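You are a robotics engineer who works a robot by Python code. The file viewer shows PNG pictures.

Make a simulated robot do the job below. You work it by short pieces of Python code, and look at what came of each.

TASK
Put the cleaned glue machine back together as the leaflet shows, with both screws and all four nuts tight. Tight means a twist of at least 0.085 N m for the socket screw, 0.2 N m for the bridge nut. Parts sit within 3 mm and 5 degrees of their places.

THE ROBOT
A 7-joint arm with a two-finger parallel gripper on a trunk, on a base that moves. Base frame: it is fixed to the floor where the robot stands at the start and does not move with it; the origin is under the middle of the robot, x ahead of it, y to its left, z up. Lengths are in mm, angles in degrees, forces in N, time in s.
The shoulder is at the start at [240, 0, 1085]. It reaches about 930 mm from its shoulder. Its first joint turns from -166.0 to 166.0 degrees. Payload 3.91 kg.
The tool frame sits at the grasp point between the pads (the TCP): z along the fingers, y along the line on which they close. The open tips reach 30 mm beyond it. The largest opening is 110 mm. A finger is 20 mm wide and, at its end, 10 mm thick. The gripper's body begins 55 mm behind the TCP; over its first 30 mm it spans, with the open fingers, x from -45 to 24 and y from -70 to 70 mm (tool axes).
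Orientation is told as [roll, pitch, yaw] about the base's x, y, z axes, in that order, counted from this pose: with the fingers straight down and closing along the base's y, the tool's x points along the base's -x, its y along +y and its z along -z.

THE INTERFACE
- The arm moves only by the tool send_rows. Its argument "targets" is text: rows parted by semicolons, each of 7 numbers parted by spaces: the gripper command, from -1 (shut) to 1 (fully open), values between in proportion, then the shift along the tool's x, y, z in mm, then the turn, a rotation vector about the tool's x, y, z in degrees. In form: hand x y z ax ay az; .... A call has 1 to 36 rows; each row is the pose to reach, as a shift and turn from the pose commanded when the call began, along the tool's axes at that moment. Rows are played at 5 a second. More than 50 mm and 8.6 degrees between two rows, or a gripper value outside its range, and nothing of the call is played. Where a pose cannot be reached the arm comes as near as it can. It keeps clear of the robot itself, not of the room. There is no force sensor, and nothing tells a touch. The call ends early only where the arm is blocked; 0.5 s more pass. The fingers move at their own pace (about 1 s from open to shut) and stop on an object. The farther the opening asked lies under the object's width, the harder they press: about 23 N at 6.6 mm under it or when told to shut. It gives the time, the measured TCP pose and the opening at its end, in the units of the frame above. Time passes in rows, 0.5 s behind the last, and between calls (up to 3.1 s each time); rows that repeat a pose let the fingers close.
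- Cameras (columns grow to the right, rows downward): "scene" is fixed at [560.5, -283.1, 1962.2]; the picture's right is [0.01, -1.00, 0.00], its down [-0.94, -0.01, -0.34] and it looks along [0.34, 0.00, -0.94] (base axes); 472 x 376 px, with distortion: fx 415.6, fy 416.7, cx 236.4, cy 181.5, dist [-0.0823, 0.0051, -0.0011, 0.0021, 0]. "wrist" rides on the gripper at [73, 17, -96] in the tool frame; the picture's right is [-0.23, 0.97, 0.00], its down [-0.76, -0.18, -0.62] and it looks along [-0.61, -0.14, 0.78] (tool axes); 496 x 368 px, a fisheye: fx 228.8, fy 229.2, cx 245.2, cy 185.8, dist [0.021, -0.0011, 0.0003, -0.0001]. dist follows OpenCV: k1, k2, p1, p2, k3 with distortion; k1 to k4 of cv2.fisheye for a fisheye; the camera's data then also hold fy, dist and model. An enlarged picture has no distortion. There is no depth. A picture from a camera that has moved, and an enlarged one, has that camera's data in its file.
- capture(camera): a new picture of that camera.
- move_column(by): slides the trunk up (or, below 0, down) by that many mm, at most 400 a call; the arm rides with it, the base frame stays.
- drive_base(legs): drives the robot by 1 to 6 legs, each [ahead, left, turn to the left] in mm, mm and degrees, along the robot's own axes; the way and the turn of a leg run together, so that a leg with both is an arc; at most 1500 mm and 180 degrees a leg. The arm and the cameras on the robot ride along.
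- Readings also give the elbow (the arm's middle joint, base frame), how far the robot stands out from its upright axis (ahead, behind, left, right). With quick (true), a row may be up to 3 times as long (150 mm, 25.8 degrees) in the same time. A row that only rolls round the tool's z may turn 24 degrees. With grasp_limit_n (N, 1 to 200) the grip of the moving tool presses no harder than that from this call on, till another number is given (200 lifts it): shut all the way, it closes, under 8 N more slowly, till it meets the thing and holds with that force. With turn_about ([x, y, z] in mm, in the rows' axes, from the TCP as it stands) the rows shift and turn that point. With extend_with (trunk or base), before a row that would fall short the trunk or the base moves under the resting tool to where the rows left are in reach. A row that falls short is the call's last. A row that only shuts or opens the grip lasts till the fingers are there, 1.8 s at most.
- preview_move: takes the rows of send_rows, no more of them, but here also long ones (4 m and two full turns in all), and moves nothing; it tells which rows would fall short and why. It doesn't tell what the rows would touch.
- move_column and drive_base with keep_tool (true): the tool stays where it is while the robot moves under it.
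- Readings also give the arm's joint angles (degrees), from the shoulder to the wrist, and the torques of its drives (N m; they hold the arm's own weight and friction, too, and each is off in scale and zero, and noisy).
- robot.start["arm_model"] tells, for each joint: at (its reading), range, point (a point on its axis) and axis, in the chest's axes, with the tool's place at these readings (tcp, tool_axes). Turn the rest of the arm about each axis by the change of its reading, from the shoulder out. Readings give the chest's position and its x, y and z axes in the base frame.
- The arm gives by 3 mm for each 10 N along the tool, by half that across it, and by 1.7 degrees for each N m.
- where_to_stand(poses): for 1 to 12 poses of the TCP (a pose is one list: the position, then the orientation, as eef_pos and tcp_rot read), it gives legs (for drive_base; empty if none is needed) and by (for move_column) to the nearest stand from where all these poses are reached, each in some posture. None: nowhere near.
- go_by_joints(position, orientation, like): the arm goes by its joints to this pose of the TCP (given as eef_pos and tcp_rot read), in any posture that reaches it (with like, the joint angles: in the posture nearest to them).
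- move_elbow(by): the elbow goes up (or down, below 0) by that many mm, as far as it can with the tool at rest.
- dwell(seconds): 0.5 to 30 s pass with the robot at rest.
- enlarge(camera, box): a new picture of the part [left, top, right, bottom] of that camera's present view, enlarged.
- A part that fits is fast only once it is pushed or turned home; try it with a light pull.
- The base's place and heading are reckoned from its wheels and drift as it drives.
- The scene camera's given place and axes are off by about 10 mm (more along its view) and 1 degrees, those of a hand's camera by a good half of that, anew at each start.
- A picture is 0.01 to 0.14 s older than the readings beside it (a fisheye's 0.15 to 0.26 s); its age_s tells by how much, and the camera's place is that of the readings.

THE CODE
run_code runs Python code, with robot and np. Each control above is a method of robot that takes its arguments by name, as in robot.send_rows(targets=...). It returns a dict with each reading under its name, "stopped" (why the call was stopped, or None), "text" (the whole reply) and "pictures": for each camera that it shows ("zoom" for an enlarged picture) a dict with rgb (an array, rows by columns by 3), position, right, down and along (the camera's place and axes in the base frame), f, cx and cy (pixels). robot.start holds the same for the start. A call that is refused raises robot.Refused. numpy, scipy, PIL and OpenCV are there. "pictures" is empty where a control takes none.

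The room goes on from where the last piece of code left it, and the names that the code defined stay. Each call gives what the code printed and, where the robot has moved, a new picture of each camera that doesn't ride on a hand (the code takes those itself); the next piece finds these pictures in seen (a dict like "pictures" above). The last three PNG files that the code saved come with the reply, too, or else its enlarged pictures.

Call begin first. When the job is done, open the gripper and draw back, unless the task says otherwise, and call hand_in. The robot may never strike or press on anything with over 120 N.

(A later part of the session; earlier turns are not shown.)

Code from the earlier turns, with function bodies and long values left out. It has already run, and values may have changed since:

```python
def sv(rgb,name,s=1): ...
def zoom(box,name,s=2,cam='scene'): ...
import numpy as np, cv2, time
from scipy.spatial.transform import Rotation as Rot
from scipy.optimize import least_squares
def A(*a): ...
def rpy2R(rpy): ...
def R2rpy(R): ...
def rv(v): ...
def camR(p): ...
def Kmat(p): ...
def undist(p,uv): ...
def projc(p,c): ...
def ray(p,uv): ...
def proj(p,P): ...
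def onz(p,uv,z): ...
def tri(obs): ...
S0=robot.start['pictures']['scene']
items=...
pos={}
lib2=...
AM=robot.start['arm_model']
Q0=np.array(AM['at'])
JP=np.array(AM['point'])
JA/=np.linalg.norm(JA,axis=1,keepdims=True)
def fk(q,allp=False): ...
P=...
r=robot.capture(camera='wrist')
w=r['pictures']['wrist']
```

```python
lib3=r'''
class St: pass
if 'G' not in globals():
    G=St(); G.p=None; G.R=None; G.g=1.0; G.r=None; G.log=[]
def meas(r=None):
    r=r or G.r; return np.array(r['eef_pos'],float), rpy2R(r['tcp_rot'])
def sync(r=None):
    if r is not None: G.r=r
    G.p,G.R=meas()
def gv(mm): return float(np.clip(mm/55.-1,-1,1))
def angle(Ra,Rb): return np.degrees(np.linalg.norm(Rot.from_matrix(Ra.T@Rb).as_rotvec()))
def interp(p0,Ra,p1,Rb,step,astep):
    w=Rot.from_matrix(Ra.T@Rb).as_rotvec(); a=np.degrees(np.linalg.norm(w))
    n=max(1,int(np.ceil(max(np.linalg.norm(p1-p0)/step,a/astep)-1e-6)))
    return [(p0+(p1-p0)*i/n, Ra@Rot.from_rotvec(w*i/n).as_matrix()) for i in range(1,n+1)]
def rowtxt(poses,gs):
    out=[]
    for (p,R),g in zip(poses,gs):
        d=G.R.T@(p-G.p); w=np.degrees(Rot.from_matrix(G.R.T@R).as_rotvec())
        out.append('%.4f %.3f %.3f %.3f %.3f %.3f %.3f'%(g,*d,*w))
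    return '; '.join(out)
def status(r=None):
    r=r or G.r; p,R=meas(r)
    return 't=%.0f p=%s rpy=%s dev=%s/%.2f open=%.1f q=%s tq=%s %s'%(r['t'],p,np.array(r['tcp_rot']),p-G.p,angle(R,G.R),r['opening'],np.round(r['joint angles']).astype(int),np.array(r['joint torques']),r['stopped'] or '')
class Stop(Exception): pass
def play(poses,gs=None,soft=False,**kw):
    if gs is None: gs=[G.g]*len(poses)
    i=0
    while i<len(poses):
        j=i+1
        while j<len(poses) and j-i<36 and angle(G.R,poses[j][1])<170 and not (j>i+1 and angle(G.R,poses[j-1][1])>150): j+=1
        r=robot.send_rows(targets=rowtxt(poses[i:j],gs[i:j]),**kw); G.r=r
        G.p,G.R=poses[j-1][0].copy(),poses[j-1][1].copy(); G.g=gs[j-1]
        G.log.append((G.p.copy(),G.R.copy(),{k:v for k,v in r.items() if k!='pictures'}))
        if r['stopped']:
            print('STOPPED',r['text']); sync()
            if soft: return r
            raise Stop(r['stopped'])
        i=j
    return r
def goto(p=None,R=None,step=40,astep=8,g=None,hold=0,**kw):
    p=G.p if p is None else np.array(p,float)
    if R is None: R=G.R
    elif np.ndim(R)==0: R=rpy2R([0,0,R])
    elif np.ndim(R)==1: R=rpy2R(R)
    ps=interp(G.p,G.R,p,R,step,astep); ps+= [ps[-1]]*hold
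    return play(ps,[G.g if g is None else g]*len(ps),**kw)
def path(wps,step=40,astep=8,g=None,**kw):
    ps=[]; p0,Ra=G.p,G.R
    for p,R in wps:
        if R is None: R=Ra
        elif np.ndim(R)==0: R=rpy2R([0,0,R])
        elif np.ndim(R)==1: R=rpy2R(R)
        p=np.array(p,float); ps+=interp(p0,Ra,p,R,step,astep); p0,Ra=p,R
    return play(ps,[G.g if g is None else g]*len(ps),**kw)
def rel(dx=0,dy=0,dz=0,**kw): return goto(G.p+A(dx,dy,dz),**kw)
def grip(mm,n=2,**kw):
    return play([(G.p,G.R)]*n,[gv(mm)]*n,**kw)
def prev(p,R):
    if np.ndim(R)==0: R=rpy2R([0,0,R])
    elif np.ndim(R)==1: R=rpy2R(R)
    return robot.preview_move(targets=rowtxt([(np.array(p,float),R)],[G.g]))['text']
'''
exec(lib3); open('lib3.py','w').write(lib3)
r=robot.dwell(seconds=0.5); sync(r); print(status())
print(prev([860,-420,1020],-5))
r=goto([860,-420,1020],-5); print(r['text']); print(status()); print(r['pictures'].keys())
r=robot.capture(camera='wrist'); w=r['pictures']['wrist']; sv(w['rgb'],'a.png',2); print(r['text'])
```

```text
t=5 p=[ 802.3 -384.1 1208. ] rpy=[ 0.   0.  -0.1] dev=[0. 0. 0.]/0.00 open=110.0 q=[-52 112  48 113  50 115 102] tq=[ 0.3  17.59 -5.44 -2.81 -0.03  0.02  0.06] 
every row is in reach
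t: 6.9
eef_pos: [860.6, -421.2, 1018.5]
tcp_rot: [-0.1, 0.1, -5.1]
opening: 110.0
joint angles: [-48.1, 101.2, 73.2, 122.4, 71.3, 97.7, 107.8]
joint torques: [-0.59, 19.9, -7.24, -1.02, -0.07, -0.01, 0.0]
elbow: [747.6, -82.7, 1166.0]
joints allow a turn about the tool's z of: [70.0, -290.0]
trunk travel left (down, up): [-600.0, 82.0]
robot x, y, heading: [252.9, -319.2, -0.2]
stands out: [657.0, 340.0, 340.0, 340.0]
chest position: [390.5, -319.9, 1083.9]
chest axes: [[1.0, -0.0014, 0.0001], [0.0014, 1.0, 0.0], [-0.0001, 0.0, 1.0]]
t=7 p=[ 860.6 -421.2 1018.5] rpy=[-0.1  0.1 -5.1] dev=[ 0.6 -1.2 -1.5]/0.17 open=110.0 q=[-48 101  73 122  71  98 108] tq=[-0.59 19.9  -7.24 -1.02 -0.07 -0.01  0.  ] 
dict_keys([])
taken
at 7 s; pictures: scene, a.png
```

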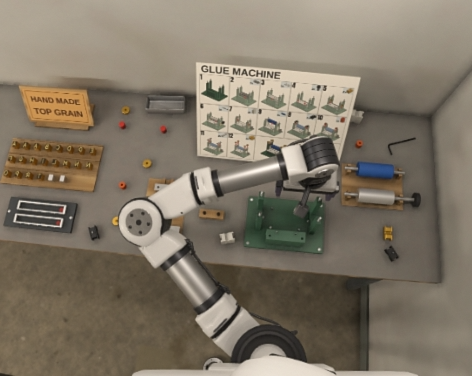

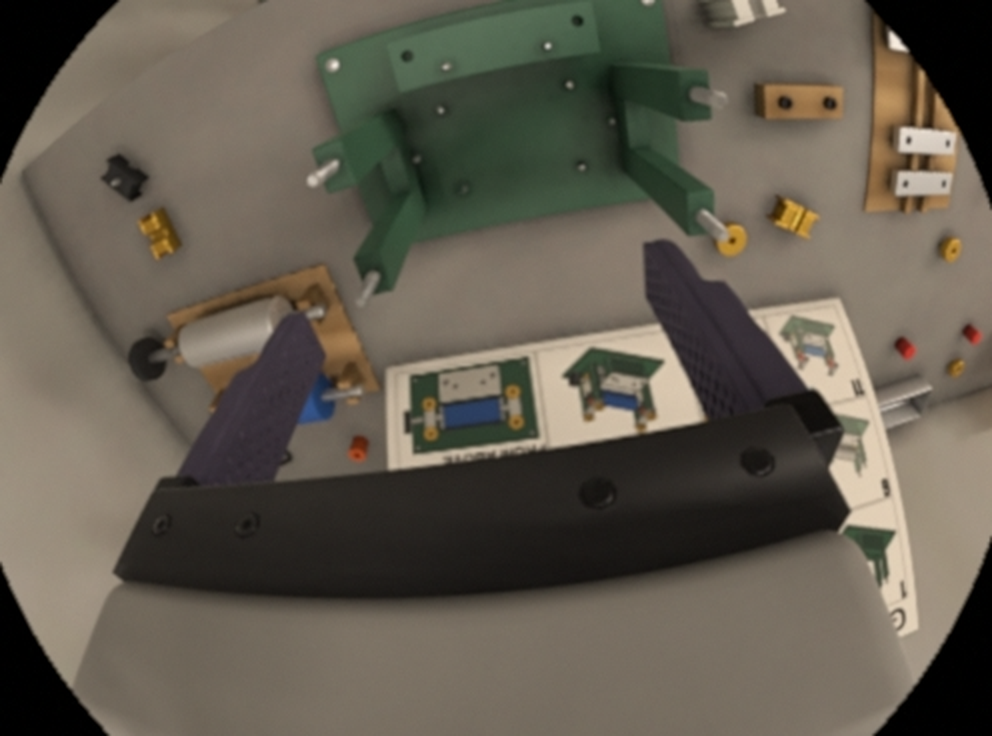

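```python
for i in range(3):
    G.r=robot.dwell(seconds=0.5); print(status(), G.r['robot x, y, heading'], G.r['chest position'])
goto([800,-420,1000],-5); print(status())
for i in range(4):
    goto(G.p); print(status(), G.r['robot x, y, heading'], G.r['chest position'])
r=robot.capture(camera='wrist'); w=r['pictures']['wrist']; sv(w['rgb'],'a.png',2); print({k:v for k,v in w.items() if k!='rgb'}); print(r.keys())
t0=time.time()
z=zoom([150,20,350,170],'b.png',2,'wrist'); print({k:v for k,v in z.items() if k!='rgb'},z['rgb'].shape, time.time()-t0)
```

```text
t=7 p=[ 860.6 -421.2 1018.4] rpy=[-0.1  0.  -5.1] dev=[ 0.6 -1.2 -1.6]/0.14 open=110.0 q=[-48 101  73 122  71  98 108] tq=[ 0.03 19.32 -6.94 -1.71 -0.07  0.04  0.07]  [252.9, -319.2, -0.2] [390.7, -320.0, 1083.9]
t=8 p=[ 860.6 -421.2 1018.4] rpy=[-0.1  0.  -5.1] dev=[ 0.6 -1.2 -1.6]/0.14 open=110.0 q=[-48 101  73 122  71  98 108] tq=[ 0.   19.24 -6.87 -1.84 -0.03 -0.01  0.07]  [252.9, -319.2, -0.2] [390.6, -320.0, 1083.9]
t=8 p=[ 860.6 -421.2 1018.4] rpy=[-0.1  0.  -5.1] dev=[ 0.6 -1.2 -1.6]/0.14 open=110.0 q=[-48 101  73 122  71  98 108] tq=[ 0.   19.61 -6.6  -1.61 -0.06  0.    0.06]  [252.9, -319.2, -0.2] [390.6, -320.0, 1083.9]
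t=9 p=[ 800.5 -420.3  999.9] rpy=[ 0.  -0.1 -5. ] dev=[ 0.5 -0.3 -0.1]/0.10 open=110.0 q=[-51 100  72 134  70  95 100] tq=[ 0.08 16.67 -6.49 -1.83 -0.12  0.06  0.13] 
t=10 p=[ 799.8 -420.8 1000.3] rpy=[ 0.  0. -5.] dev=[-0.2 -0.8  0.3]/0.00 open=110.0 q=[-51 100  72 134  70  95 100] tq=[ 0.17 17.17 -6.41 -1.73 -0.14  0.05  0.15]  [252.9, -319.2, -0.2] [390.6, -320.0, 1083.9]
t=10 p=[ 799.9 -420.8 1000.2] rpy=[-0.1  0.1 -5.2] dev=[-0.1 -0.8  0.2]/0.24 open=110.0 q=[-51 100  72 134  70  95 100] tq=[ 0.03 17.56 -6.   -1.86 -0.03  0.    0.1 ]  [252.9, -319.2, -0.2] [390.6, -320.0, 1083.9]
t=10 p=[ 799.9 -420.8 1000.3] rpy=[-0.1  0.1 -5.2] dev=[-0.1 -0.8  0.3]/0.24 open=110.0 q=[-51 100  72 134  70  95 100] tq=[-0.19 17.84 -6.46 -1.81 -0.02 -0.05  0.1 ]  [252.9, -319.2, -0.2] [390.6, -320.0, 1083.9]
t=10 p=[ 799.9 -420.8 1000.3] rpy=[-0.1  0.  -5.2] dev=[-0.1 -0.8  0.3]/0.22 open=110.0 q=[-51 100  72 134  70  95 100] tq=[ 0.05 17.9  -6.41 -1.93 -0.05  0.04  0.06]  [252.9, -319.2, -0.2] [390.6, -320.0, 1083.9]
{'position': array([ 729.8, -396.8, 1096.4]), 'right': array([ 0.31,  0.95, -0.  ]), 'down': array([ 0.74, -0.25,  0.62]), 'along': array([ 0.59, -0.2 , -0.78]), 'f': 228.8, 'cx': 245.2, 'cy': 185.8, 'fy': 229.2, 'dist': array([ 0.02, -0.  ,  0.  , -0.  ]), 'model': 'fisheye', 'age_s': 0.222}
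dict_keys(['stopped', 'text', 'taken', 'pictures'])
{'position': array([ 729.8, -396.8, 1096.4]), 'right': array([ 0.31,  0.95, -0.  ]), 'down': array([ 0.74, -0.25,  0.62]), 'along': array([ 0.59, -0.2 , -0.78]), 'f': 435.2, 'cx': 233.9, 'cy': 469.7, 'age_s': 0.222} (496, 496, 3) 2.2810614109039307
at 10 s; pictures: scene, a.png, b.png
```

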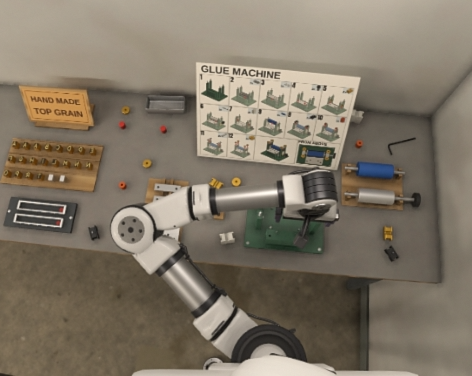

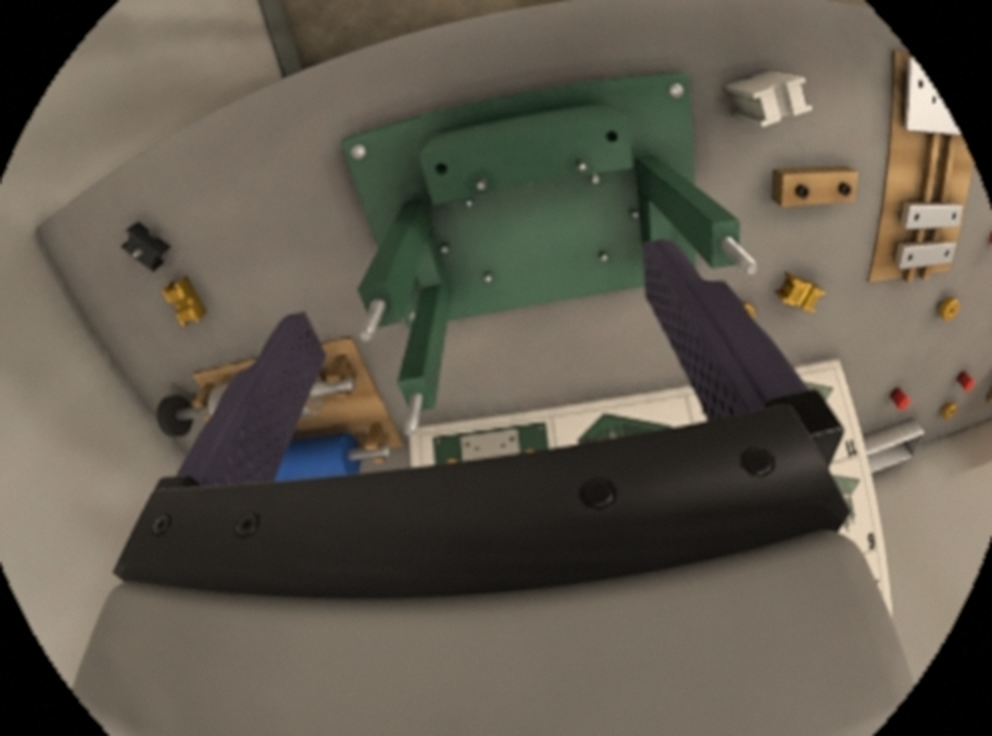

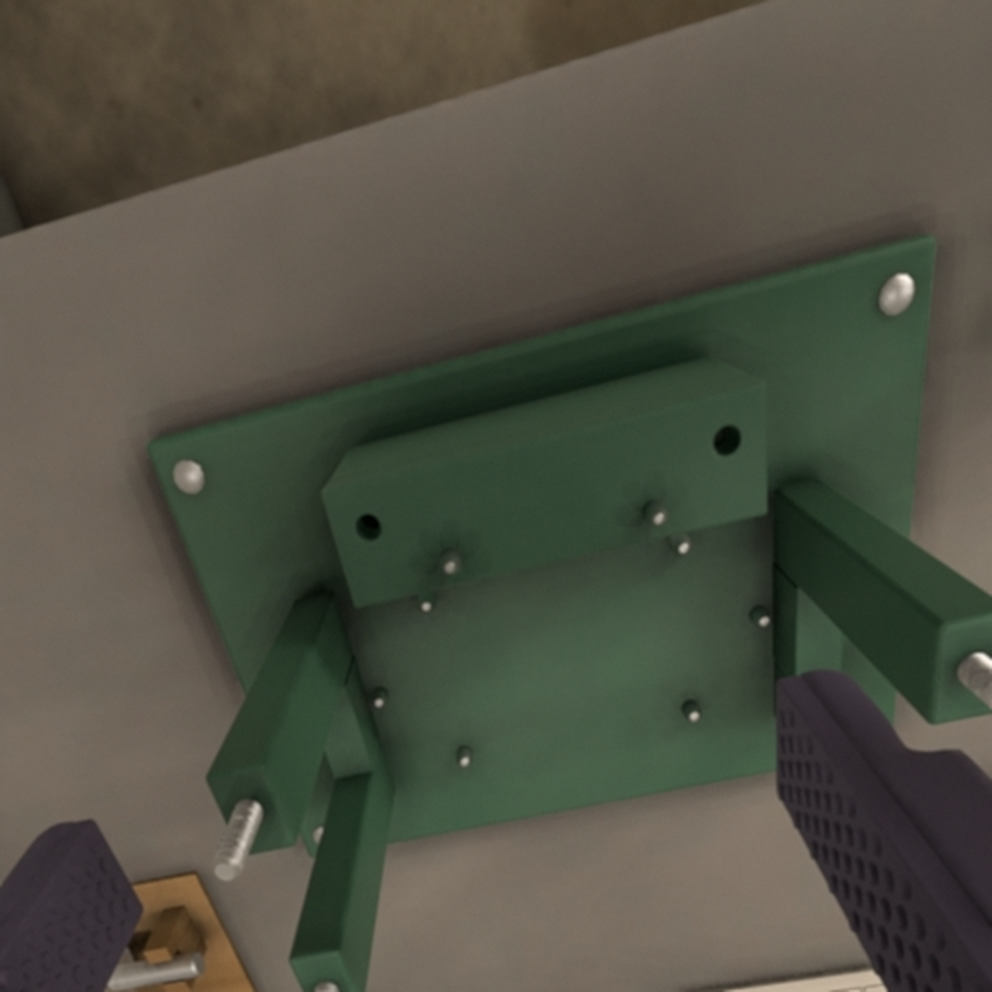

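```python
wA=w
goto([880,-420,1020],-5); wB=robot.capture(camera='wrist')['pictures']['wrist']; sv(wB['rgb'],'a.png',2); print(status())
goto([860,-420,1020],-5); wB=robot.capture(camera='wrist')['pictures']['wrist']; print(status())
for n,a,b in [('H_R',(441,168),(407,55)),('H_L',(611,136),(577,20)),('C_FR',(358,151),(333,65)),('studFR',(366,335),(312,181)),('studBR',(411,429),(362,302)),('studFL',(751,267),(722,101)),('pin',(488,278),(464,189))]:
    print(n,tri([(wA,np.array(a)/2),(wB,np.array(b)/2)]))
Sc=S0
for n,a,b in [('leafTL',(196,62),None),('leafTR',(361,78),None)]:
    print(n,[onz(S0,a,z) for z in (950,1000,1050)])
print(tri([(S0,(197,156)),(wB,(838/2,299/2))]),tri([(S0,(196,62)),(wB,(917/2,629/2))]))
```

```text
t=12 p=[ 879.3 -417.6 1020.1] rpy=[-0.1  0.1 -5.2] dev=[-0.7  2.4  0.1]/0.24 open=110.0 q=[-47 101  74 119  72  98 110] tq=[-0.65 20.63 -7.01 -1.48  0.13 -0.09  0.  ] 
t=12 p=[ 860.2 -418.8 1020.1] rpy=[-0.1 -0.1 -5.1] dev=[0.2 1.2 0.1]/0.17 open=110.0 q=[-48 101  73 123  71  98 108] tq=[-0.48 19.54 -7.47 -1.39 -0.09  0.   -0.01] 
H_R (array([ 772.37, -434.76,  868.62]), array([1.8, 1.8]))
H_L (array([ 781.21, -349.04,  867.44]), array([2.4, 2.4]))
C_FR (array([ 754.1 , -491.54,  805.27]), array([1.6, 1.6]))
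studFR (array([ 806.72, -472.27,  951.36]), array([0.96, 0.96]))
studBR (array([ 864.92, -480.23,  945.28]), array([0.97, 0.97]))
studFL (array([ 822.06, -320.01,  952.19]), array([2.72, 2.72]))
pin (array([ 866.77, -441.35,  809.83]), array([2.45, 2.45]))
leafTL [array([1298.9 , -159.27,  950.  ]), array([1262.43, -165.39, 1000.  ]), array([1225.95, -171.5 , 1050.  ])]
leafTR [array([1249.11, -636.87,  950.  ]), array([1215.09, -619.4 , 1000.  ]), array([1181.07, -601.92, 1050.  ])]
(array([1041.58, -156.74,  827.55]), array([12.69, 12.69])) (array([1199.21, -165.38, 1075.17]), array([11.78, 11.78]))
at 12 s; pictures: scene, a.png
```

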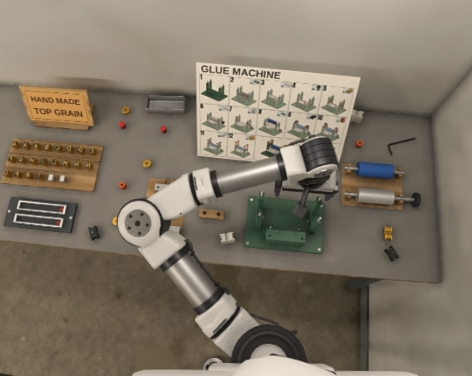

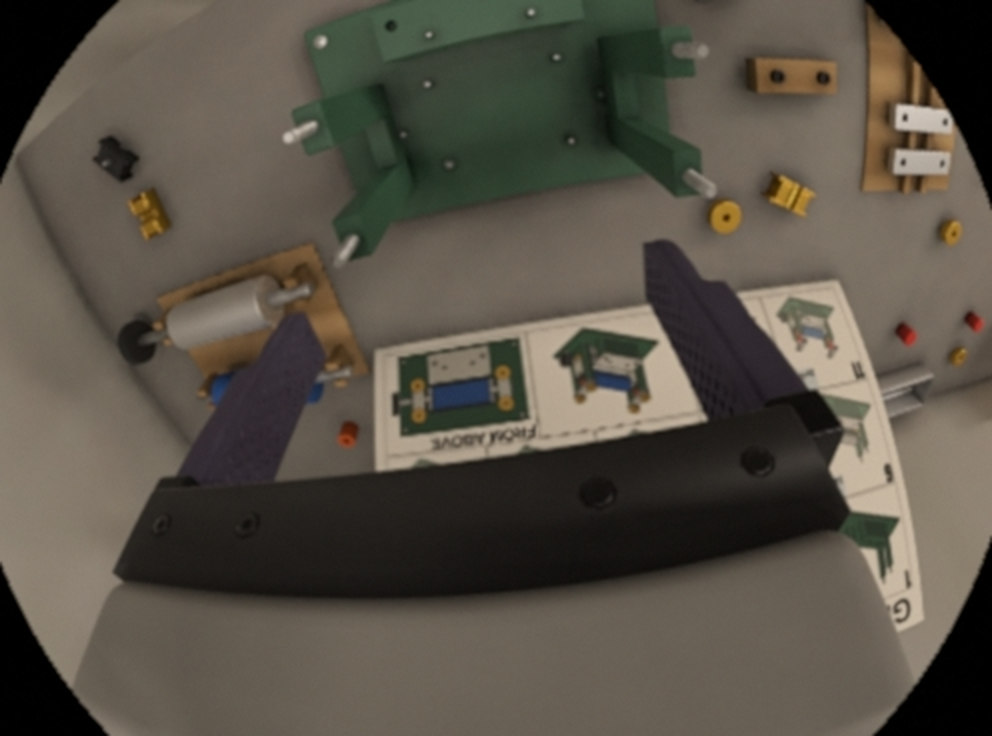

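```python
lib4=r'''
def strip(p): return {k:v for k,v in p.items()}
def snap():
    p=dict(robot.capture(camera='wrist')['pictures']['wrist']); tag(p); return p
def tag(p):
    p['tp'],p['tR']=meas(); p['cp'],p['cR']=G.p.copy(),G.R.copy(); p['open']=G.r['opening']
    p['pos0']=np.array(p['position'],float); p['R0']=camR(p)
    if 'HE' in globals(): applyHE(p)
    return p
def applyHE(p):
    R=p['R0']@HE['dR']; p['position']=p['pos0']+p['R0']@HE['dt']; p['right'],p['down'],p['along']=R.T
def wz(box):
    p=dict(robot.enlarge(camera='wrist',box=[float(b) for b in box])['pictures']['zoom']); return tag(p)
def settle(n=2): return play([(G.p,G.R)]*n)
'''
exec(lib4); open('lib4.py','w').write(lib4)
views=[([800,-400,1030],[0,0,-5]),([840,-400,1030],[0,20,-5]),([790,-400,1040],[0,-18,-5]),([810,-340,1040],[-20,0,-5]),([810,-440,1040],[20,0,-5]),
([810,-390,1030],[0,0,-50]),([810,-390,1030],[0,0,-95]),([810,-390,1030],[0,0,40]),([810,-390,1030],[0,0,85]),([810,-390,1030],[0,0,130]),([810,-390,1030],[0,0,175])]
for p,o in views: print(p,o,prev(p,o)[:150])
```

```text
[800, -400, 1030] [0, 0, -5] every row is in reach
[840, -400, 1030] [0, 20, -5] every row is in reach
[790, -400, 1040] [0, -18, -5] every row is in reach
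[810, -340, 1040] [-20, 0, -5] every row is in reach
[810, -440, 1040] [20, 0, -5] every row is in reach
[810, -390, 1030] [0, 0, -50] every row is in reach
[810, -390, 1030] [0, 0, -95] would fall short: row 1 (row 1: joint 6, 7 at its end (1 is at the shoulder); short by 10.0 mm and 17.0 degrees; another posture of the arm reaches th
[810, -390, 1030] [0, 0, 40] every row is in reach
[810, -390, 1030] [0, 0, 85] every row is in reach
[810, -390, 1030] [0, 0, 130] every row is in reach
[810, -390, 1030] [0, 0, 175] every row is in reach
at 12 s; pictures: scene
```

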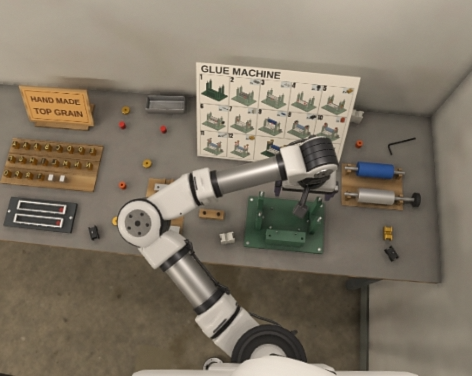

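```python
views=[([800,-400,1030],[0,0,-5]),([850,-400,1030],[0,22,-5]),([800,-400,1040],[0,-15,-5]),([810,-420,1040],[-22,0,-5]),([810,-370,1040],[22,0,-5]),
([810,-390,1030],[0,0,-55]),([810,-390,1030],[0,0,40]),([810,-390,1030],[0,0,85]),([790,-390,1030],[0,0,130]),([780,-390,1030],[0,0,175]),([800,-410,1040],[-15,15,100]),([830,-380,1040],[10,15,30]),([820,-390,1120],[0,10,-5])]
CAL=[]
for p,o in views:
    t=prev(p,o)
    if 'every' not in t: print('skip',p,o,t[:200]); continue
    goto(p,o,hold=4); print(status())
    CAL.append(snap())
def mosaic(ims,nc,name,s=1):
    h=max(i.shape[0] for i in ims); w_=max(i.shape[1] for i in ims); nr=(len(ims)+nc-1)//nc
    M=np.zeros((nr*h,nc*w_,3),np.uint8)
    for k,i in enumerate(ims): M[k//nc*h:k//nc*h+i.shape[0],k%nc*w_:k%nc*w_+i.shape[1]]=i
    sv(M,name,s)
mosaic([c['rgb'] for c in CAL],4,'a.png')
```

```text
t=14 p=[ 802.9 -399.2 1029.8] rpy=[-0.1  0.  -5.1] dev=[ 2.9  0.8 -0.2]/0.14 open=110.0 q=[-55 101  67 132  66  99 103] tq=[ 0.32 17.38 -6.02 -2.1  -0.07  0.06  0.07] 
t=15 p=[ 851.3 -400.5 1028.7] rpy=[-0.1 22.  -5.1] dev=[ 1.3 -0.5 -1.3]/0.11 open=110.0 q=[-47 106  80 111  52 103 116] tq=[-0.24 20.81 -7.22 -1.45 -0.32  0.11  0.02] 
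t=17 p=[ 799.5 -400.8 1040.6] rpy=[ -0.1 -15.   -5. ] dev=[-0.5 -0.8  0.6]/0.10 open=110.0 q=[-61 108  64 141  74  89 100] tq=[ 0.03 14.95 -5.55 -2.96  0.23 -0.05  0.12] 
t=19 p=[ 808.5 -421.  1039.3] rpy=[-22.    0.   -5.2] dev=[-1.5 -1.  -0.7]/0.20 open=110.0 q=[-61  94  66 132  63  85 110] tq=[-0.28 18.56 -6.24 -1.56 -0.17 -0.28  0.05] 
t=21 p=[ 811.  -369.9 1040.2] rpy=[21.9 -0.1 -5.1] dev=[1.  0.1 0.2]/0.17 open=110.0 q=[-51 116  75 130  66 105 104] tq=[-0.09 15.91 -5.69 -2.5   0.12  0.27  0.04] 
t=23 p=[ 810.5 -389.2 1029.8] rpy=[ -0.1   0.1 -54.9] dev=[ 0.5  0.8 -0.2]/0.17 open=110.0 q=[-56 100  68 132  67 100 155] tq=[-0.02 18.61 -6.14 -1.95  0.    0.01  0.01] 
t=26 p=[ 809.  -388.3 1029.1] rpy=[ 0.2  0.1 39.8] dev=[-1.   1.7 -0.9]/0.30 open=110.0 q=[-60 111  71 132  62  90  65] tq=[ 0.31 15.88 -5.81 -2.36 -0.02  0.02  0.14] 
t=28 p=[ 809.5 -388.7 1028.7] rpy=[ 0.1 -0.3 85.1] dev=[-0.5  1.3 -1.3]/0.33 open=110.0 q=[-59 108  70 132  64  92  18] tq=[ 0.14 16.71 -5.97 -2.44  0.01  0.01  0.12] 
t=30 p=[ 790.3 -389.2 1029.6] rpy=[ -0.1   0.  130. ] dev=[ 0.3  0.8 -0.4]/0.10 open=110.0 q=[-60 109  69 135  62  90 -28] tq=[ 0.03 15.59 -5.94 -2.59 -0.01 -0.04  0.1 ] 
t=33 p=[ 780.1 -390.9 1029.6] rpy=[  0.    0.  174.9] dev=[ 0.1 -0.9 -0.4]/0.10 open=110.0 q=[-61 109  68 136  61  90 -74] tq=[-0.27 15.47 -5.65 -2.5   0.06  0.02  0.12] 
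t=36 p=[ 800.3 -409.2 1039.4] rpy=[-14.8  15.  100.1] dev=[ 0.3  0.8 -0.6]/0.20 open=110.0 q=[-61  95  60 143  79  90  -7] tq=[ 0.06 16.68 -5.53 -2.46  0.3  -0.18  0.04] 
t=38 p=[ 830.6 -378.8 1039.4] rpy=[10.2 14.9 30.2] dev=[ 0.6  1.2 -0.6]/0.26 open=110.0 q=[-53 105  75 117  53 104  81] tq=[-0.25 19.3  -6.76 -2.01 -0.31  0.1   0.02] 
t=40 p=[ 820.9 -391.  1119.6] rpy=[-0.1  9.9 -4.9] dev=[ 0.9 -1.  -0.4]/0.18 open=110.0 q=[-52 108  63 116  51 108 110] tq=[ 0.35 17.82 -6.54 -2.48 -0.2   0.02  0.02]
at 40 s; pictures: scene, a.png
```

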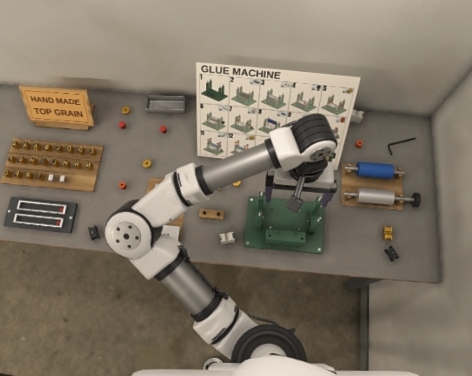

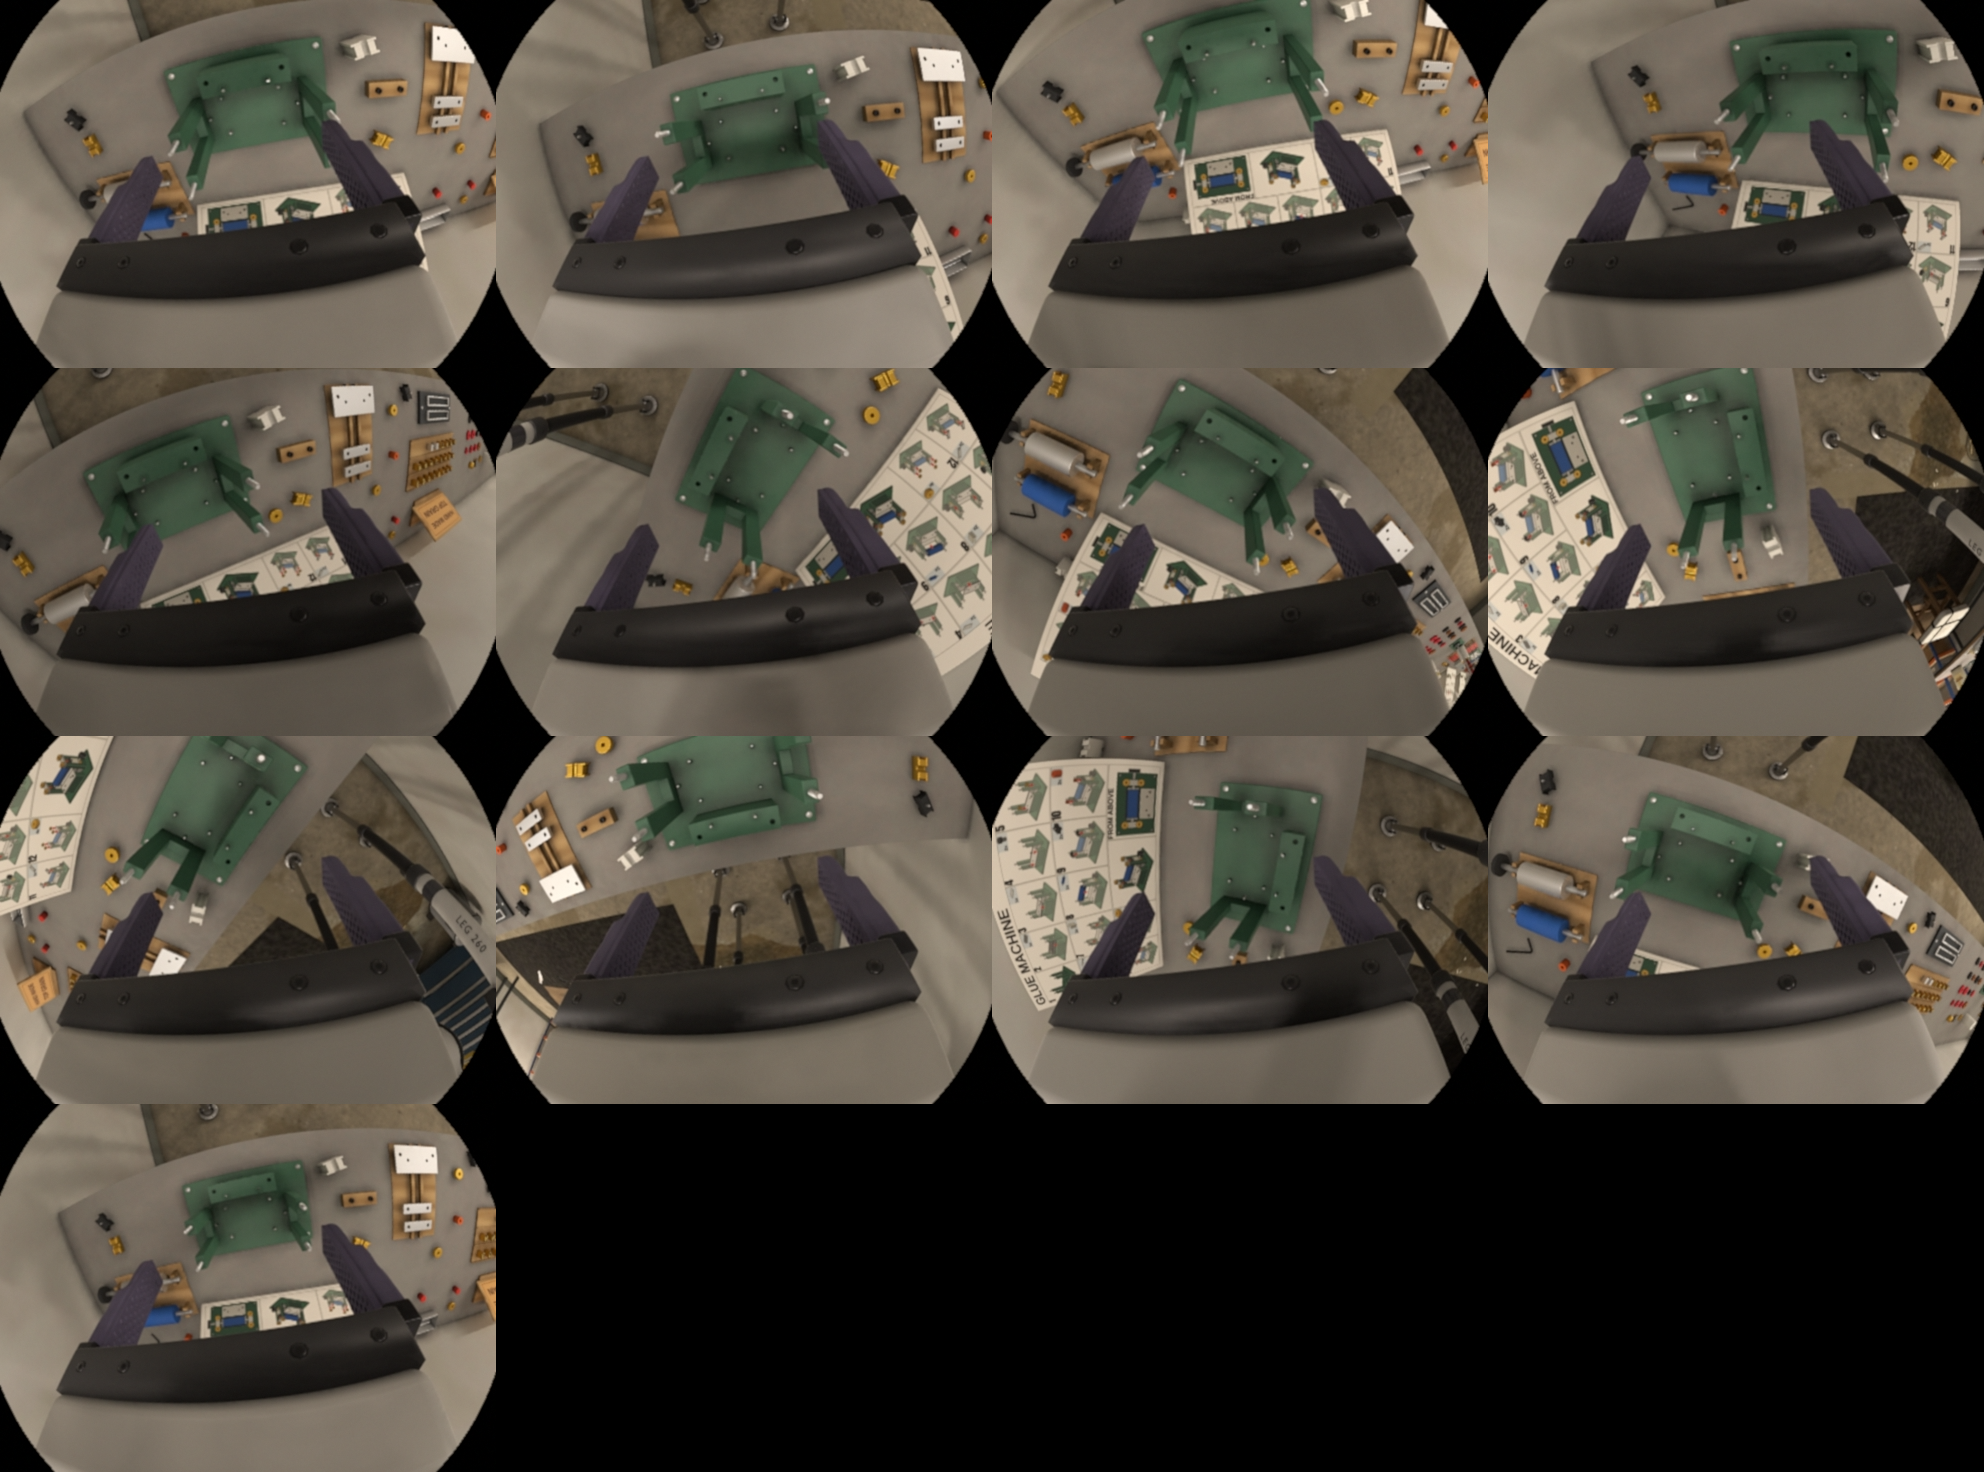

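```python
man={'HR':{0:(217,84),1:(216,100),7:(254,52),5:(202,115),9:(260,85),8:(260,67)},
'HL':{0:(281,67),1:(278,84),7:(262,117),5:(233,52),9:(211,93),8:(229,126)},
'CFR':{0:(171,76),1:(181,99),5:(187,130),9:(300,86),8:(298,32)},
'CFL':{0:(316,45),1:(314,70),7:(280,139),9:(179,104),8:(229,160)},
'CBL':{5:(333,53),12:(0,0)}}
del man['CBL']
from scipy import ndimage as ndi
def blob(p,uv,sign,sig=1.6,win=4):
    g=p['rgb'].astype(float).mean(2); g=np.log(g+10)
    d=sign*(ndi.gaussian_filter(g,sig)-ndi.gaussian_filter(g,sig*2))
    u,v=int(round(uv[0])),int(round(uv[1]))
    if u<win+3 or v<win+3 or u>g.shape[1]-win-4 or v>g.shape[0]-win-4: return None,0
    s=d[v-win:v+win+1,u-win:u+win+1]; j,i=np.unravel_index(s.argmax(),s.shape)
    if i in(0,2*win) or j in (0,2*win): return None,0
    i+=u-win; j+=v-win
    dx=(d[j,i-1]-d[j,i+1])/(2*(d[j,i-1]-2*d[j,i]+d[j,i+1])); dy=(d[j-1,i]-d[j+1,i])/(2*(d[j-1,i]-2*d[j,i]+d[j+1,i]))
    return A(i+dx,j+dy),d[j,i]
sg={'HR':-1,'HL':-1,'CFR':1,'CFL':1}
X={}
for k in man:
    obs=[(CAL[i],blob(CAL[i],uv,sg[k])[0]) for i,uv in man[k].items()]
    X[k],e=tri(obs); print(k,X[k],e)
def ba(OBS,X,free_pose=True):
    names=list(X); nv=len(CAL)
    def unpack(x):
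        return x[:3],x[3:6],x[6:6+3*len(names)].reshape(-1,3),x[6+3*len(names):].reshape(-1,6)
    def res(x):
        dr,dt,P,E=unpack(x); out=[]; dR=rv(dr)
        for i,c in enumerate(CAL):
            ob=[(names.index(k),uv) for (k,j),uv in OBS.items() if j==i]
            if not ob: continue
            Re=rv(E[i,3:]); R=Re@c['R0']@dR; t=c['tp']+Re@(c['pos0']+c['R0']@dt-c['tp'])+E[i,:3]
            out.append(((projc(c,(P[[o[0] for o in ob]]-t)@R)-np.array([o[1] for o in ob]))/0.2).ravel())
        out.append((E[:,:3]/0.35).ravel()); out.append((E[:,3:]/0.1).ravel()); out.append(dt/8); out.append(dr/1.)
        return np.concatenate(out)
    x0=np.r_[np.zeros(6),np.array([X[k] for k in names]).ravel(),np.zeros(6*nv)]
    s=least_squares(res,x0,loss='soft_l1',f_scale=2.)
    dr,dt,P,E=unpack(s.x); C=np.linalg.inv(s.jac.T@s.jac); sd=np.sqrt(np.diag(C))
    r=res(s.x)[:2*len(OBS)]*0.2
    print('dr',dr,sd[:3],'dt',dt,sd[3:6],'rms px',np.sqrt((r**2).mean()),'E rms',np.sqrt((E**2).mean(0)))
    return dr,dt,dict(zip(names,P)),E
OBS={(k,i):blob(CAL[i],uv,sg[k])[0] for k in man for i,uv in man[k].items()}
dr,dt,X,E=ba(OBS,X); print(X)
HE={'dR':rv(dr),'dt':dt}
for c in CAL: applyHE(c)
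```

```text
Traceback (most recent call last):
  File "code15", line 22, in <module>
    X[k],e=tri(obs); print(k,X[k],e)
           ~~~^^^^^
ValueError: cannot reshape array of size 1 into shape (1,2)
at 40 s; pictures: none, as the robot has not moved
```

```python
OBS={}
for k in man:
    for i,uv in man[k].items():
        b,s=blob(CAL[i],uv,sg[k]); print(k,i,uv,b,round(s,3))
        if b is not None: OBS[k,i]=b
    X[k],e=tri([(CAL[i],b) for (kk,i),b in OBS.items() if kk==k]); print(k,X[k],e)
def ba(OBS,X,free_pose=True):
    names=list(X); nv=len(CAL)
    def unpack(x):
        return x[:3],x[3:6],x[6:6+3*len(names)].reshape(-1,3),x[6+3*len(names):].reshape(-1,6)
    def res(x):
        dr,dt,P,E=unpack(x); out=[]; dR=rv(dr)
        for i,c in enumerate(CAL):
            ob=[(names.index(k),uv) for (k,j),uv in OBS.items() if j==i]
            if not ob: continue
            Re=rv(E[i,3:]); R=Re@c['R0']@dR; t=c['tp']+Re@(c['pos0']+c['R0']@dt-c['tp'])+E[i,:3]
            out.append(((projc(c,(P[[o[0] for o in ob]]-t)@R)-np.array([o[1] for o in ob]))/0.2).ravel())
        out.append((E[:,:3]/0.35).ravel()); out.append((E[:,3:]/0.1).ravel()); out.append(dt/8); out.append(dr/1.)
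        return np.concatenate(out)
    x0=np.r_[np.zeros(6),np.array([X[k] for k in names]).ravel(),np.zeros(6*nv)]
    s=least_squares(res,x0,loss='soft_l1',f_scale=2.)
    dr,dt,P,E=unpack(s.x); C=np.linalg.inv(s.jac.T@s.jac); sd=np.sqrt(np.diag(C))
    r=res(s.x)[:2*len(OBS)]*0.2
    print('dr',dr,sd[:3],'dt',dt,sd[3:6],'rms px',np.sqrt((r**2).mean()),'E rms',np.sqrt((E**2).mean(0)))
    return dr,dt,dict(zip(names,P)),E
dr,dt,X,E=ba(OBS,X); print(X)
HE={'dR':rv(dr),'dt':dt}
for c in CAL: applyHE(c)
```

```text
HR 0 (217, 84) None 0
HR 1 (216, 100) None 0
HR 7 (254, 52) [256.64  49.31] 0.318
HR 5 (202, 115) [201.47 115.43] 0.344
HR 9 (260, 85) None 0
HR 8 (260, 67) None 0
HR [ 774.77 -435.09  856.26] [5.5 5.5]
HL 0 (281, 67) [280.9   66.69] 0.377
HL 1 (278, 84) None 0
HL 7 (262, 117) None 0
HL 5 (233, 52) [233.13  50.42] 0.345
HL 9 (211, 93) [211.31  93.91] 0.006
HL 8 (229, 126) [227.63 125.4 ] 0.366
HL [ 786.   -346.58  852.57] [4.14 7.71 4.52 8.03]
CFR 0 (171, 76) [171.31  75.87] 0.321
CFR 1 (181, 99) [180.67  98.54] 0.292
CFR 5 (187, 130) [186.58 129.41] 0.29
CFR 9 (300, 86) None 0
CFR 8 (298, 32) [296.89  31.97] 0.323
CFR [ 755.27 -491.04  801.94] [3.43 4.34 5.16 9.07]
CFL 0 (316, 45) [315.33  44.64] 0.311
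CFL 1 (314, 70) [313.82  70.67] 0.306
CFL 7 (280, 139) [281.01 137.74] 0.286
CFL 9 (179, 104) None 0
CFL 8 (229, 160) None 0
CFL [ 776.38 -293.44  810.97] [2.39 3.11 5.42]
dr [ 0.49  0.78 -1.31] [0.57 0.47 0.62] dt [ 3.66 -1.83 22.74] [1.11 3.85 4.82] rms px 0.09388232524899533 E rms [0.1  1.63 0.11 0.12 0.02 0.01]
{'HR': array([ 780.86, -428.2 ,  877.15]), 'HL': array([ 786.63, -352.73,  876.19]), 'CFR': array([ 765.24, -478.8 ,  821.6 ]), 'CFL': array([ 778.49, -299.83,  821.9 ])}
at 40 s; pictures: none, as the robot has not moved
```

```python
del HE
for c in CAL: c['position']=c['pos0']; c['right'],c['down'],c['along']=c['R0'].T
def cands(p,sign,thr=0.18,sig=1.6):
    g=np.log(p['rgb'].astype(float).mean(2)+10); d=sign*(ndi.gaussian_filter(g,sig)-ndi.gaussian_filter(g,sig*2))
    m=(d==ndi.maximum_filter(d,7))&(d>thr); v,u=np.nonzero(m); return np.c_[u,v]
ims=[]
for i in [0,1,5,7,8,9]:
    c=CAL[i]; im=cv2.resize(c['rgb'][:210,130:360],None,fx=3,fy=3,interpolation=cv2.INTER_CUBIC)
    for s,col in ((-1,(255,0,0)),(1,(0,255,255))):
        for u,v in cands(c,s,0.22):
            if 130<u<360 and v<200:
                cv2.putText(im,'%d,%d'%(u,v),(int((u-130)*3+8),int(v*3+4)),0,0.4,col,1)
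    ims.append(im)
mosaic(ims,3,'a.png')
```

```text
at 40 s; pictures: none, as the robot has not moved
```

```python
mosaic(ims[:4],2,'a.png'); mosaic(ims[4:],2,'b.png')
```

```text
at 40 s; pictures: a.png, b.png
```

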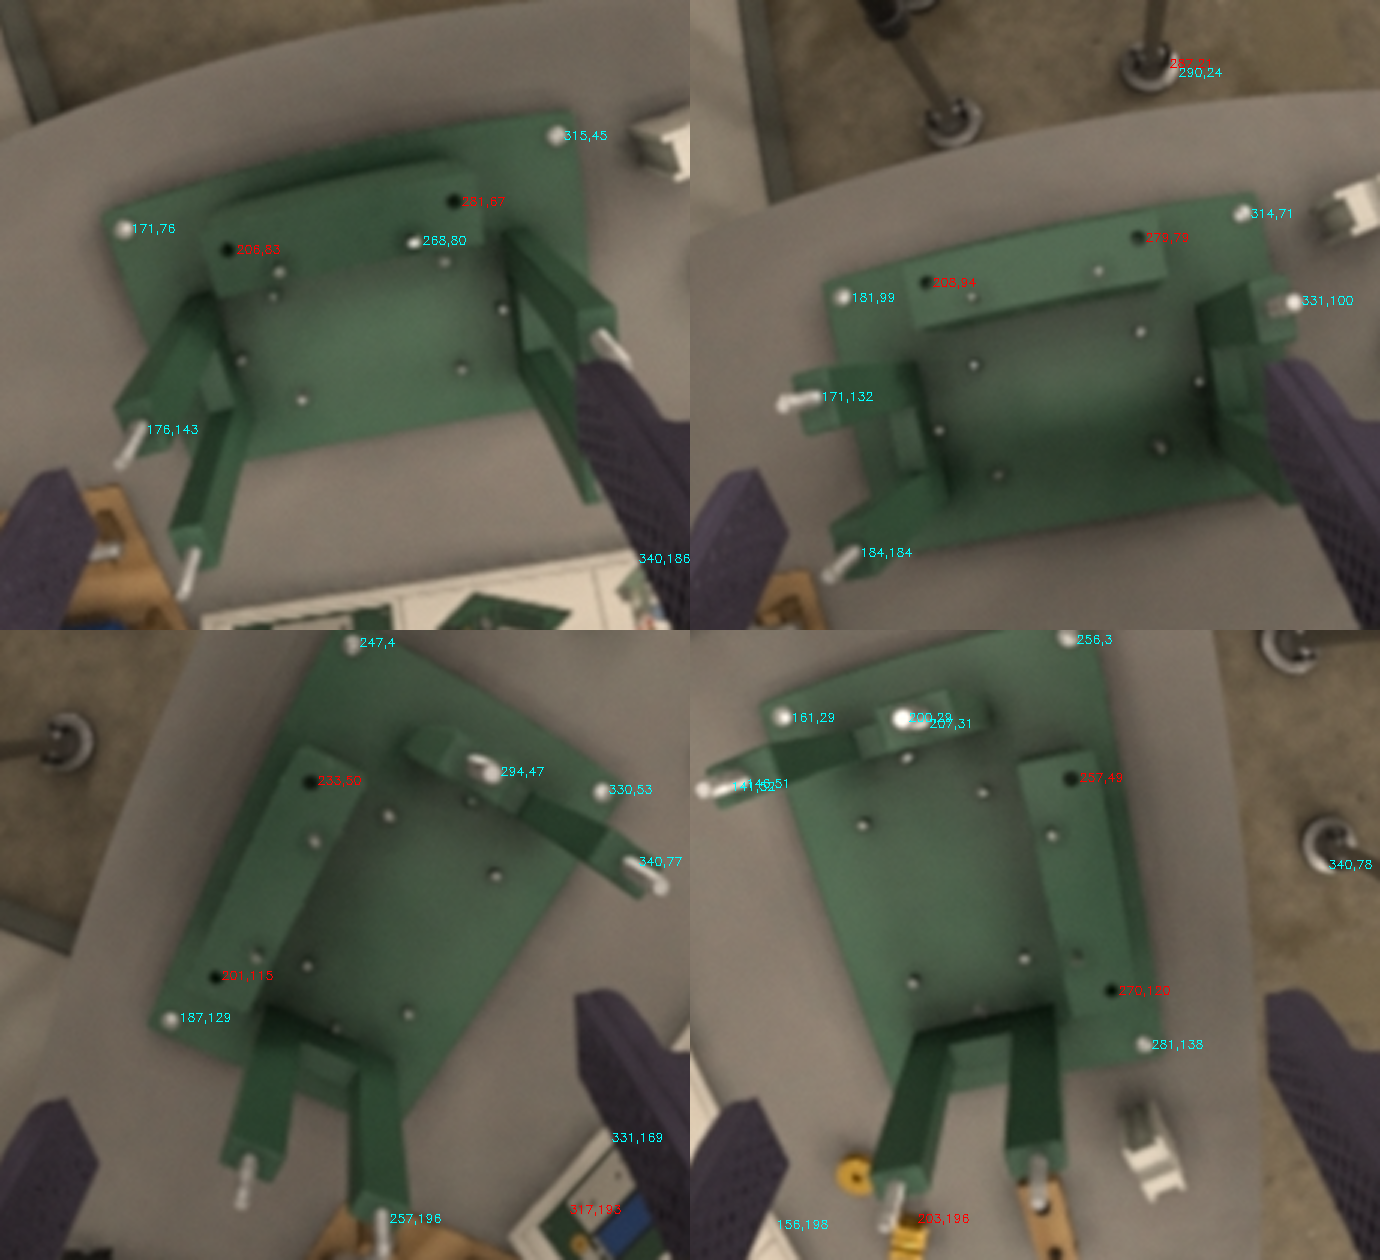

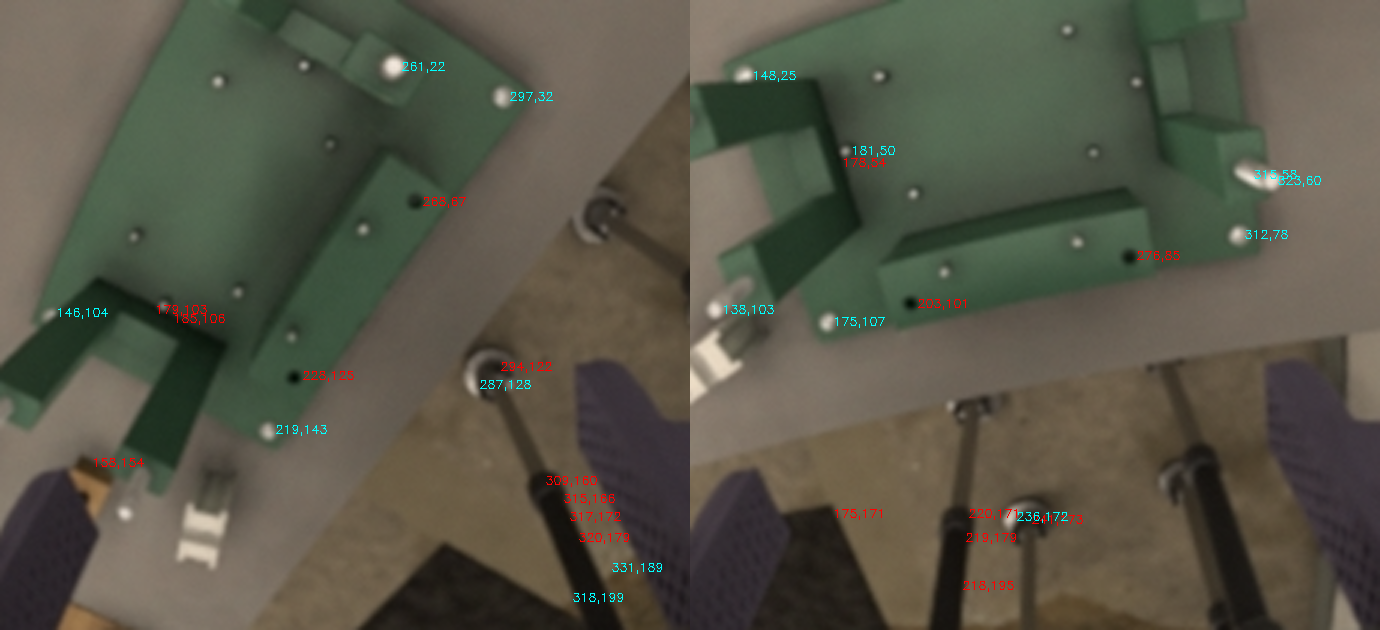

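```python
man={'HR':{0:(206,83),1:(208,94),7:(257,49),5:(201,115),9:(276,85),8:(268,67)},
'HL':{0:(281,67),1:(279,79),7:(270,120),5:(233,50),9:(203,101),8:(228,125)},
'CFR':{0:(171,76),1:(181,99),5:(187,129),9:(312,78),8:(297,32)},
'CFL':{0:(315,45),1:(314,71),7:(281,138),9:(175,107),8:(219,143)},
'CBL':{5:(330,53),9:(148,25)}}
sg['CBL']=1; sg['CBR']=1
OBS={};X={}
for k in man:
    for i,uv in man[k].items():
        b,s=blob(CAL[i],uv,sg[k])
        if b is not None: OBS[k,i]=b
    X[k],e=tri([(CAL[i],b) for (kk,i),b in OBS.items() if kk==k]); print(k,X[k],e)
dr,dt,X,E=ba(OBS,X); print(X)
HE={'dR':rv(dr),'dt':dt}
for c in CAL: applyHE(c)
X['CBR']=X['CBL']+X['CFR']-X['CFL']
OBS={}
for k in X:
    for i,c in enumerate(CAL):
        uv=proj(c,X[k])[0]; b,s=blob(c,uv,sg[k],win=3)
        if b is not None and s>0.22 and np.linalg.norm(b-uv)<2: OBS[k,i]=b
print(len(OBS))
dr,dt,X,E=ba(OBS,X); print(X); print(E)
HE={'dR':rv(dr),'dt':dt}
for c in CAL: applyHE(c)
```

```text
HR [ 776.02 -433.42  862.98] [5.14 6.48 5.1  6.56 7.72 7.32]
HL [ 785.12 -346.66  862.64] [5.33 6.62 5.05 6.78 8.11 7.53]
CFR [ 756.14 -489.23  802.24] [5.18 5.97 5.41 7.13 7.8 ]
CFL [ 779.25 -288.69  807.16] [5.95 7.34 3.68 8.04 6.33]
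CBL [ 905.12 -295.85  802.25] [5.37 5.37]
dr [-0.18  0.07 -0.16] [0.2  0.33 0.44] dt [ 6.36  2.98 -2.39] [0.77 2.1  4.46] rms px 0.10118459998546216 E rms [0.31 0.19 0.16 0.05 0.06 0.03]
{'HR': array([ 776.15, -432.11,  867.25]), 'HL': array([ 784.82, -345.36,  866.8 ]), 'CFR': array([ 757.44, -488.46,  806.71]), 'CFL': array([ 777.25, -286.04,  808.65]), 'CBL': array([ 906.27, -298.44,  806.01])}
53
dr [-0.18  0.19 -0.39] [0.11 0.11 0.14] dt [ 6.33  2.75 -0.82] [0.41 0.65 1.05] rms px 0.13113313191502882 E rms [0.39 0.28 0.24 0.07 0.06 0.05]
{'HR': array([ 777.09, -431.8 ,  869.51]), 'HL': array([ 785.21, -346.14,  868.75]), 'CFR': array([ 758.94, -487.16,  810.49]), 'CFL': array([ 777.33, -287.33,  810.65]), 'CBL': array([ 905.86, -299.06,  807.08]), 'CBR': array([ 884.02, -498.56,  812.88])}
[[-0.39  0.17  0.02  0.07  0.08 -0.01]
 [ 0.03 -0.18  0.24 -0.04  0.03 -0.01]
 [-0.11  0.01  0.02  0.01  0.03  0.01]
 [-0.1  -0.41 -0.41 -0.15  0.03 -0.07]
 [-0.12  0.01  0.27  0.05  0.03 -0.04]
 [ 0.06 -0.57  0.36 -0.11 -0.03 -0.01]
 [-0.27  0.22  0.   -0.02  0.03  0.07]
 [ 1.03  0.33  0.09  0.06 -0.13 -0.01]
 [-0.08  0.25 -0.27  0.06  0.06  0.16]
 [ 0.77 -0.41 -0.52 -0.11 -0.13 -0.05]
 [-0.27  0.19  0.05  0.06  0.04  0.  ]
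 [ 0.02  0.13  0.06  0.02 -0.01  0.  ]
 [ 0.05  0.07 -0.02  0.03 -0.02  0.  ]]
at 40 s; pictures: none, as the robot has not moved
```

```python
lib5=r'''
FISH={'f':228.8,'fy':229.2,'cx':245.2,'cy':185.8,'dist':np.array([0.021,-0.0011,0.0003,-0.0001]),'model':'fisheye'}
def camnow():
    tp,tR=meas(); c=dict(FISH); c['R0']=tR@CAM_R; c['pos0']=tp+tR@CAM_T; applyHE(c); return c
def look(P,rad,minpx=83):
    P=np.array(P,float).reshape(-1,3); c=camnow(); uv=proj(c,P)
    d=np.linalg.norm(P-c['position'],axis=1).min(); m=rad/d*229
    lo=uv.min(0)-m; hi=uv.max(0)+m; ce=(lo+hi)/2; h=max((hi-lo).max(),minpx)/2
    box=[max(0,ce[0]-h),max(0,ce[1]-h),min(496,ce[0]+h),min(368,ce[1]+h)]
    return wz([round(b) for b in box])
'''
CAM_R=Rot.from_matrix([c['tR'].T@c['R0'] for c in CAL]).mean().as_matrix(); CAM_T=np.mean([c['tR'].T@(c['pos0']-c['tp']) for c in CAL],0)
print(CAM_T,CAM_R, CAM_T+CAM_R@HE['dt'])
print([np.round(c['tR'].T@(c['pos0']-c['tp']),2) for c in CAL])
exec(lib5); open('lib5.py','w').write(lib5)
MV=[]
goto([830,-395,1040],85-0.3,hold=3); print(status())
goto([835,-370,1020],84.7,hold=3); print(status())
z=look([[845,-318,810],[820,-316,955],[875,-321,955]],25); MV.append(z); sv(z['rgb'],'a.png',2.5)
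goto([835,-370,1020],[0,0,30],hold=3); print(status())
z=look([[845,-318,810],[820,-316,955],[875,-321,955]],25); MV.append(z); sv(z['rgb'],'b.png',2.5)
z=look([[775,-450,870],[790,-330,870],[870,-400,810]],15); MV.append(z); sv(z['rgb'],'c.png',2.5)
```

```text
[ 72.76  16.8  -96.16] [[-0.23 -0.76 -0.61]
 [ 0.97 -0.18 -0.14]
 [-0.   -0.62  0.78]] [ 69.72  22.58 -98.52]
[array([ 72.37,  16.57, -95.93]), array([ 72.76,  17.95, -94.34]), array([ 71.45,  16.93, -95.58]), array([ 71.67,  16.62, -96.66]), array([ 73.  ,  18.45, -94.89]), array([ 72.64,  16.54, -96.1 ]), array([ 73.11,  15.43, -97.22]), array([ 74.  ,  18.17, -97.06]), array([ 73.79,  17.37, -96.83]), array([ 70.82,  15.06, -97.9 ]), array([ 73.74,  16.46, -95.17]), array([ 72.96,  16.09, -96.4 ]), array([ 73.54,  16.72, -96.01])]
t=43 p=[ 828.7 -394.1 1040.9] rpy=[-0.1  0.  84.6] dev=[-1.3  0.9  0.9]/0.14 open=110.0 q=[-58 111  72 128  63  91  22] tq=[-0.16 16.23 -6.21 -2.49 -0.01  0.01  0.14] 
t=44 p=[ 833.6 -370.4 1021.6] rpy=[-0.1  0.  84.6] dev=[-1.4 -0.4  1.6]/0.14 open=110.0 q=[-61 108  74 129  66  90  25] tq=[-0.16 18.04 -6.41 -2.34 -0.05 -0.02  0.11] 
t=46 p=[ 835.5 -369.7 1020.1] rpy=[ 0.1 -0.1 30. ] dev=[0.5 0.3 0.1]/0.14 open=110.0 q=[-58 100  71 129  70  98  76] tq=[-0.29 19.37 -6.58 -1.63 -0.02  0.    0.  ]
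at 46 s; pictures: scene, a.png, b.png, c.png
```

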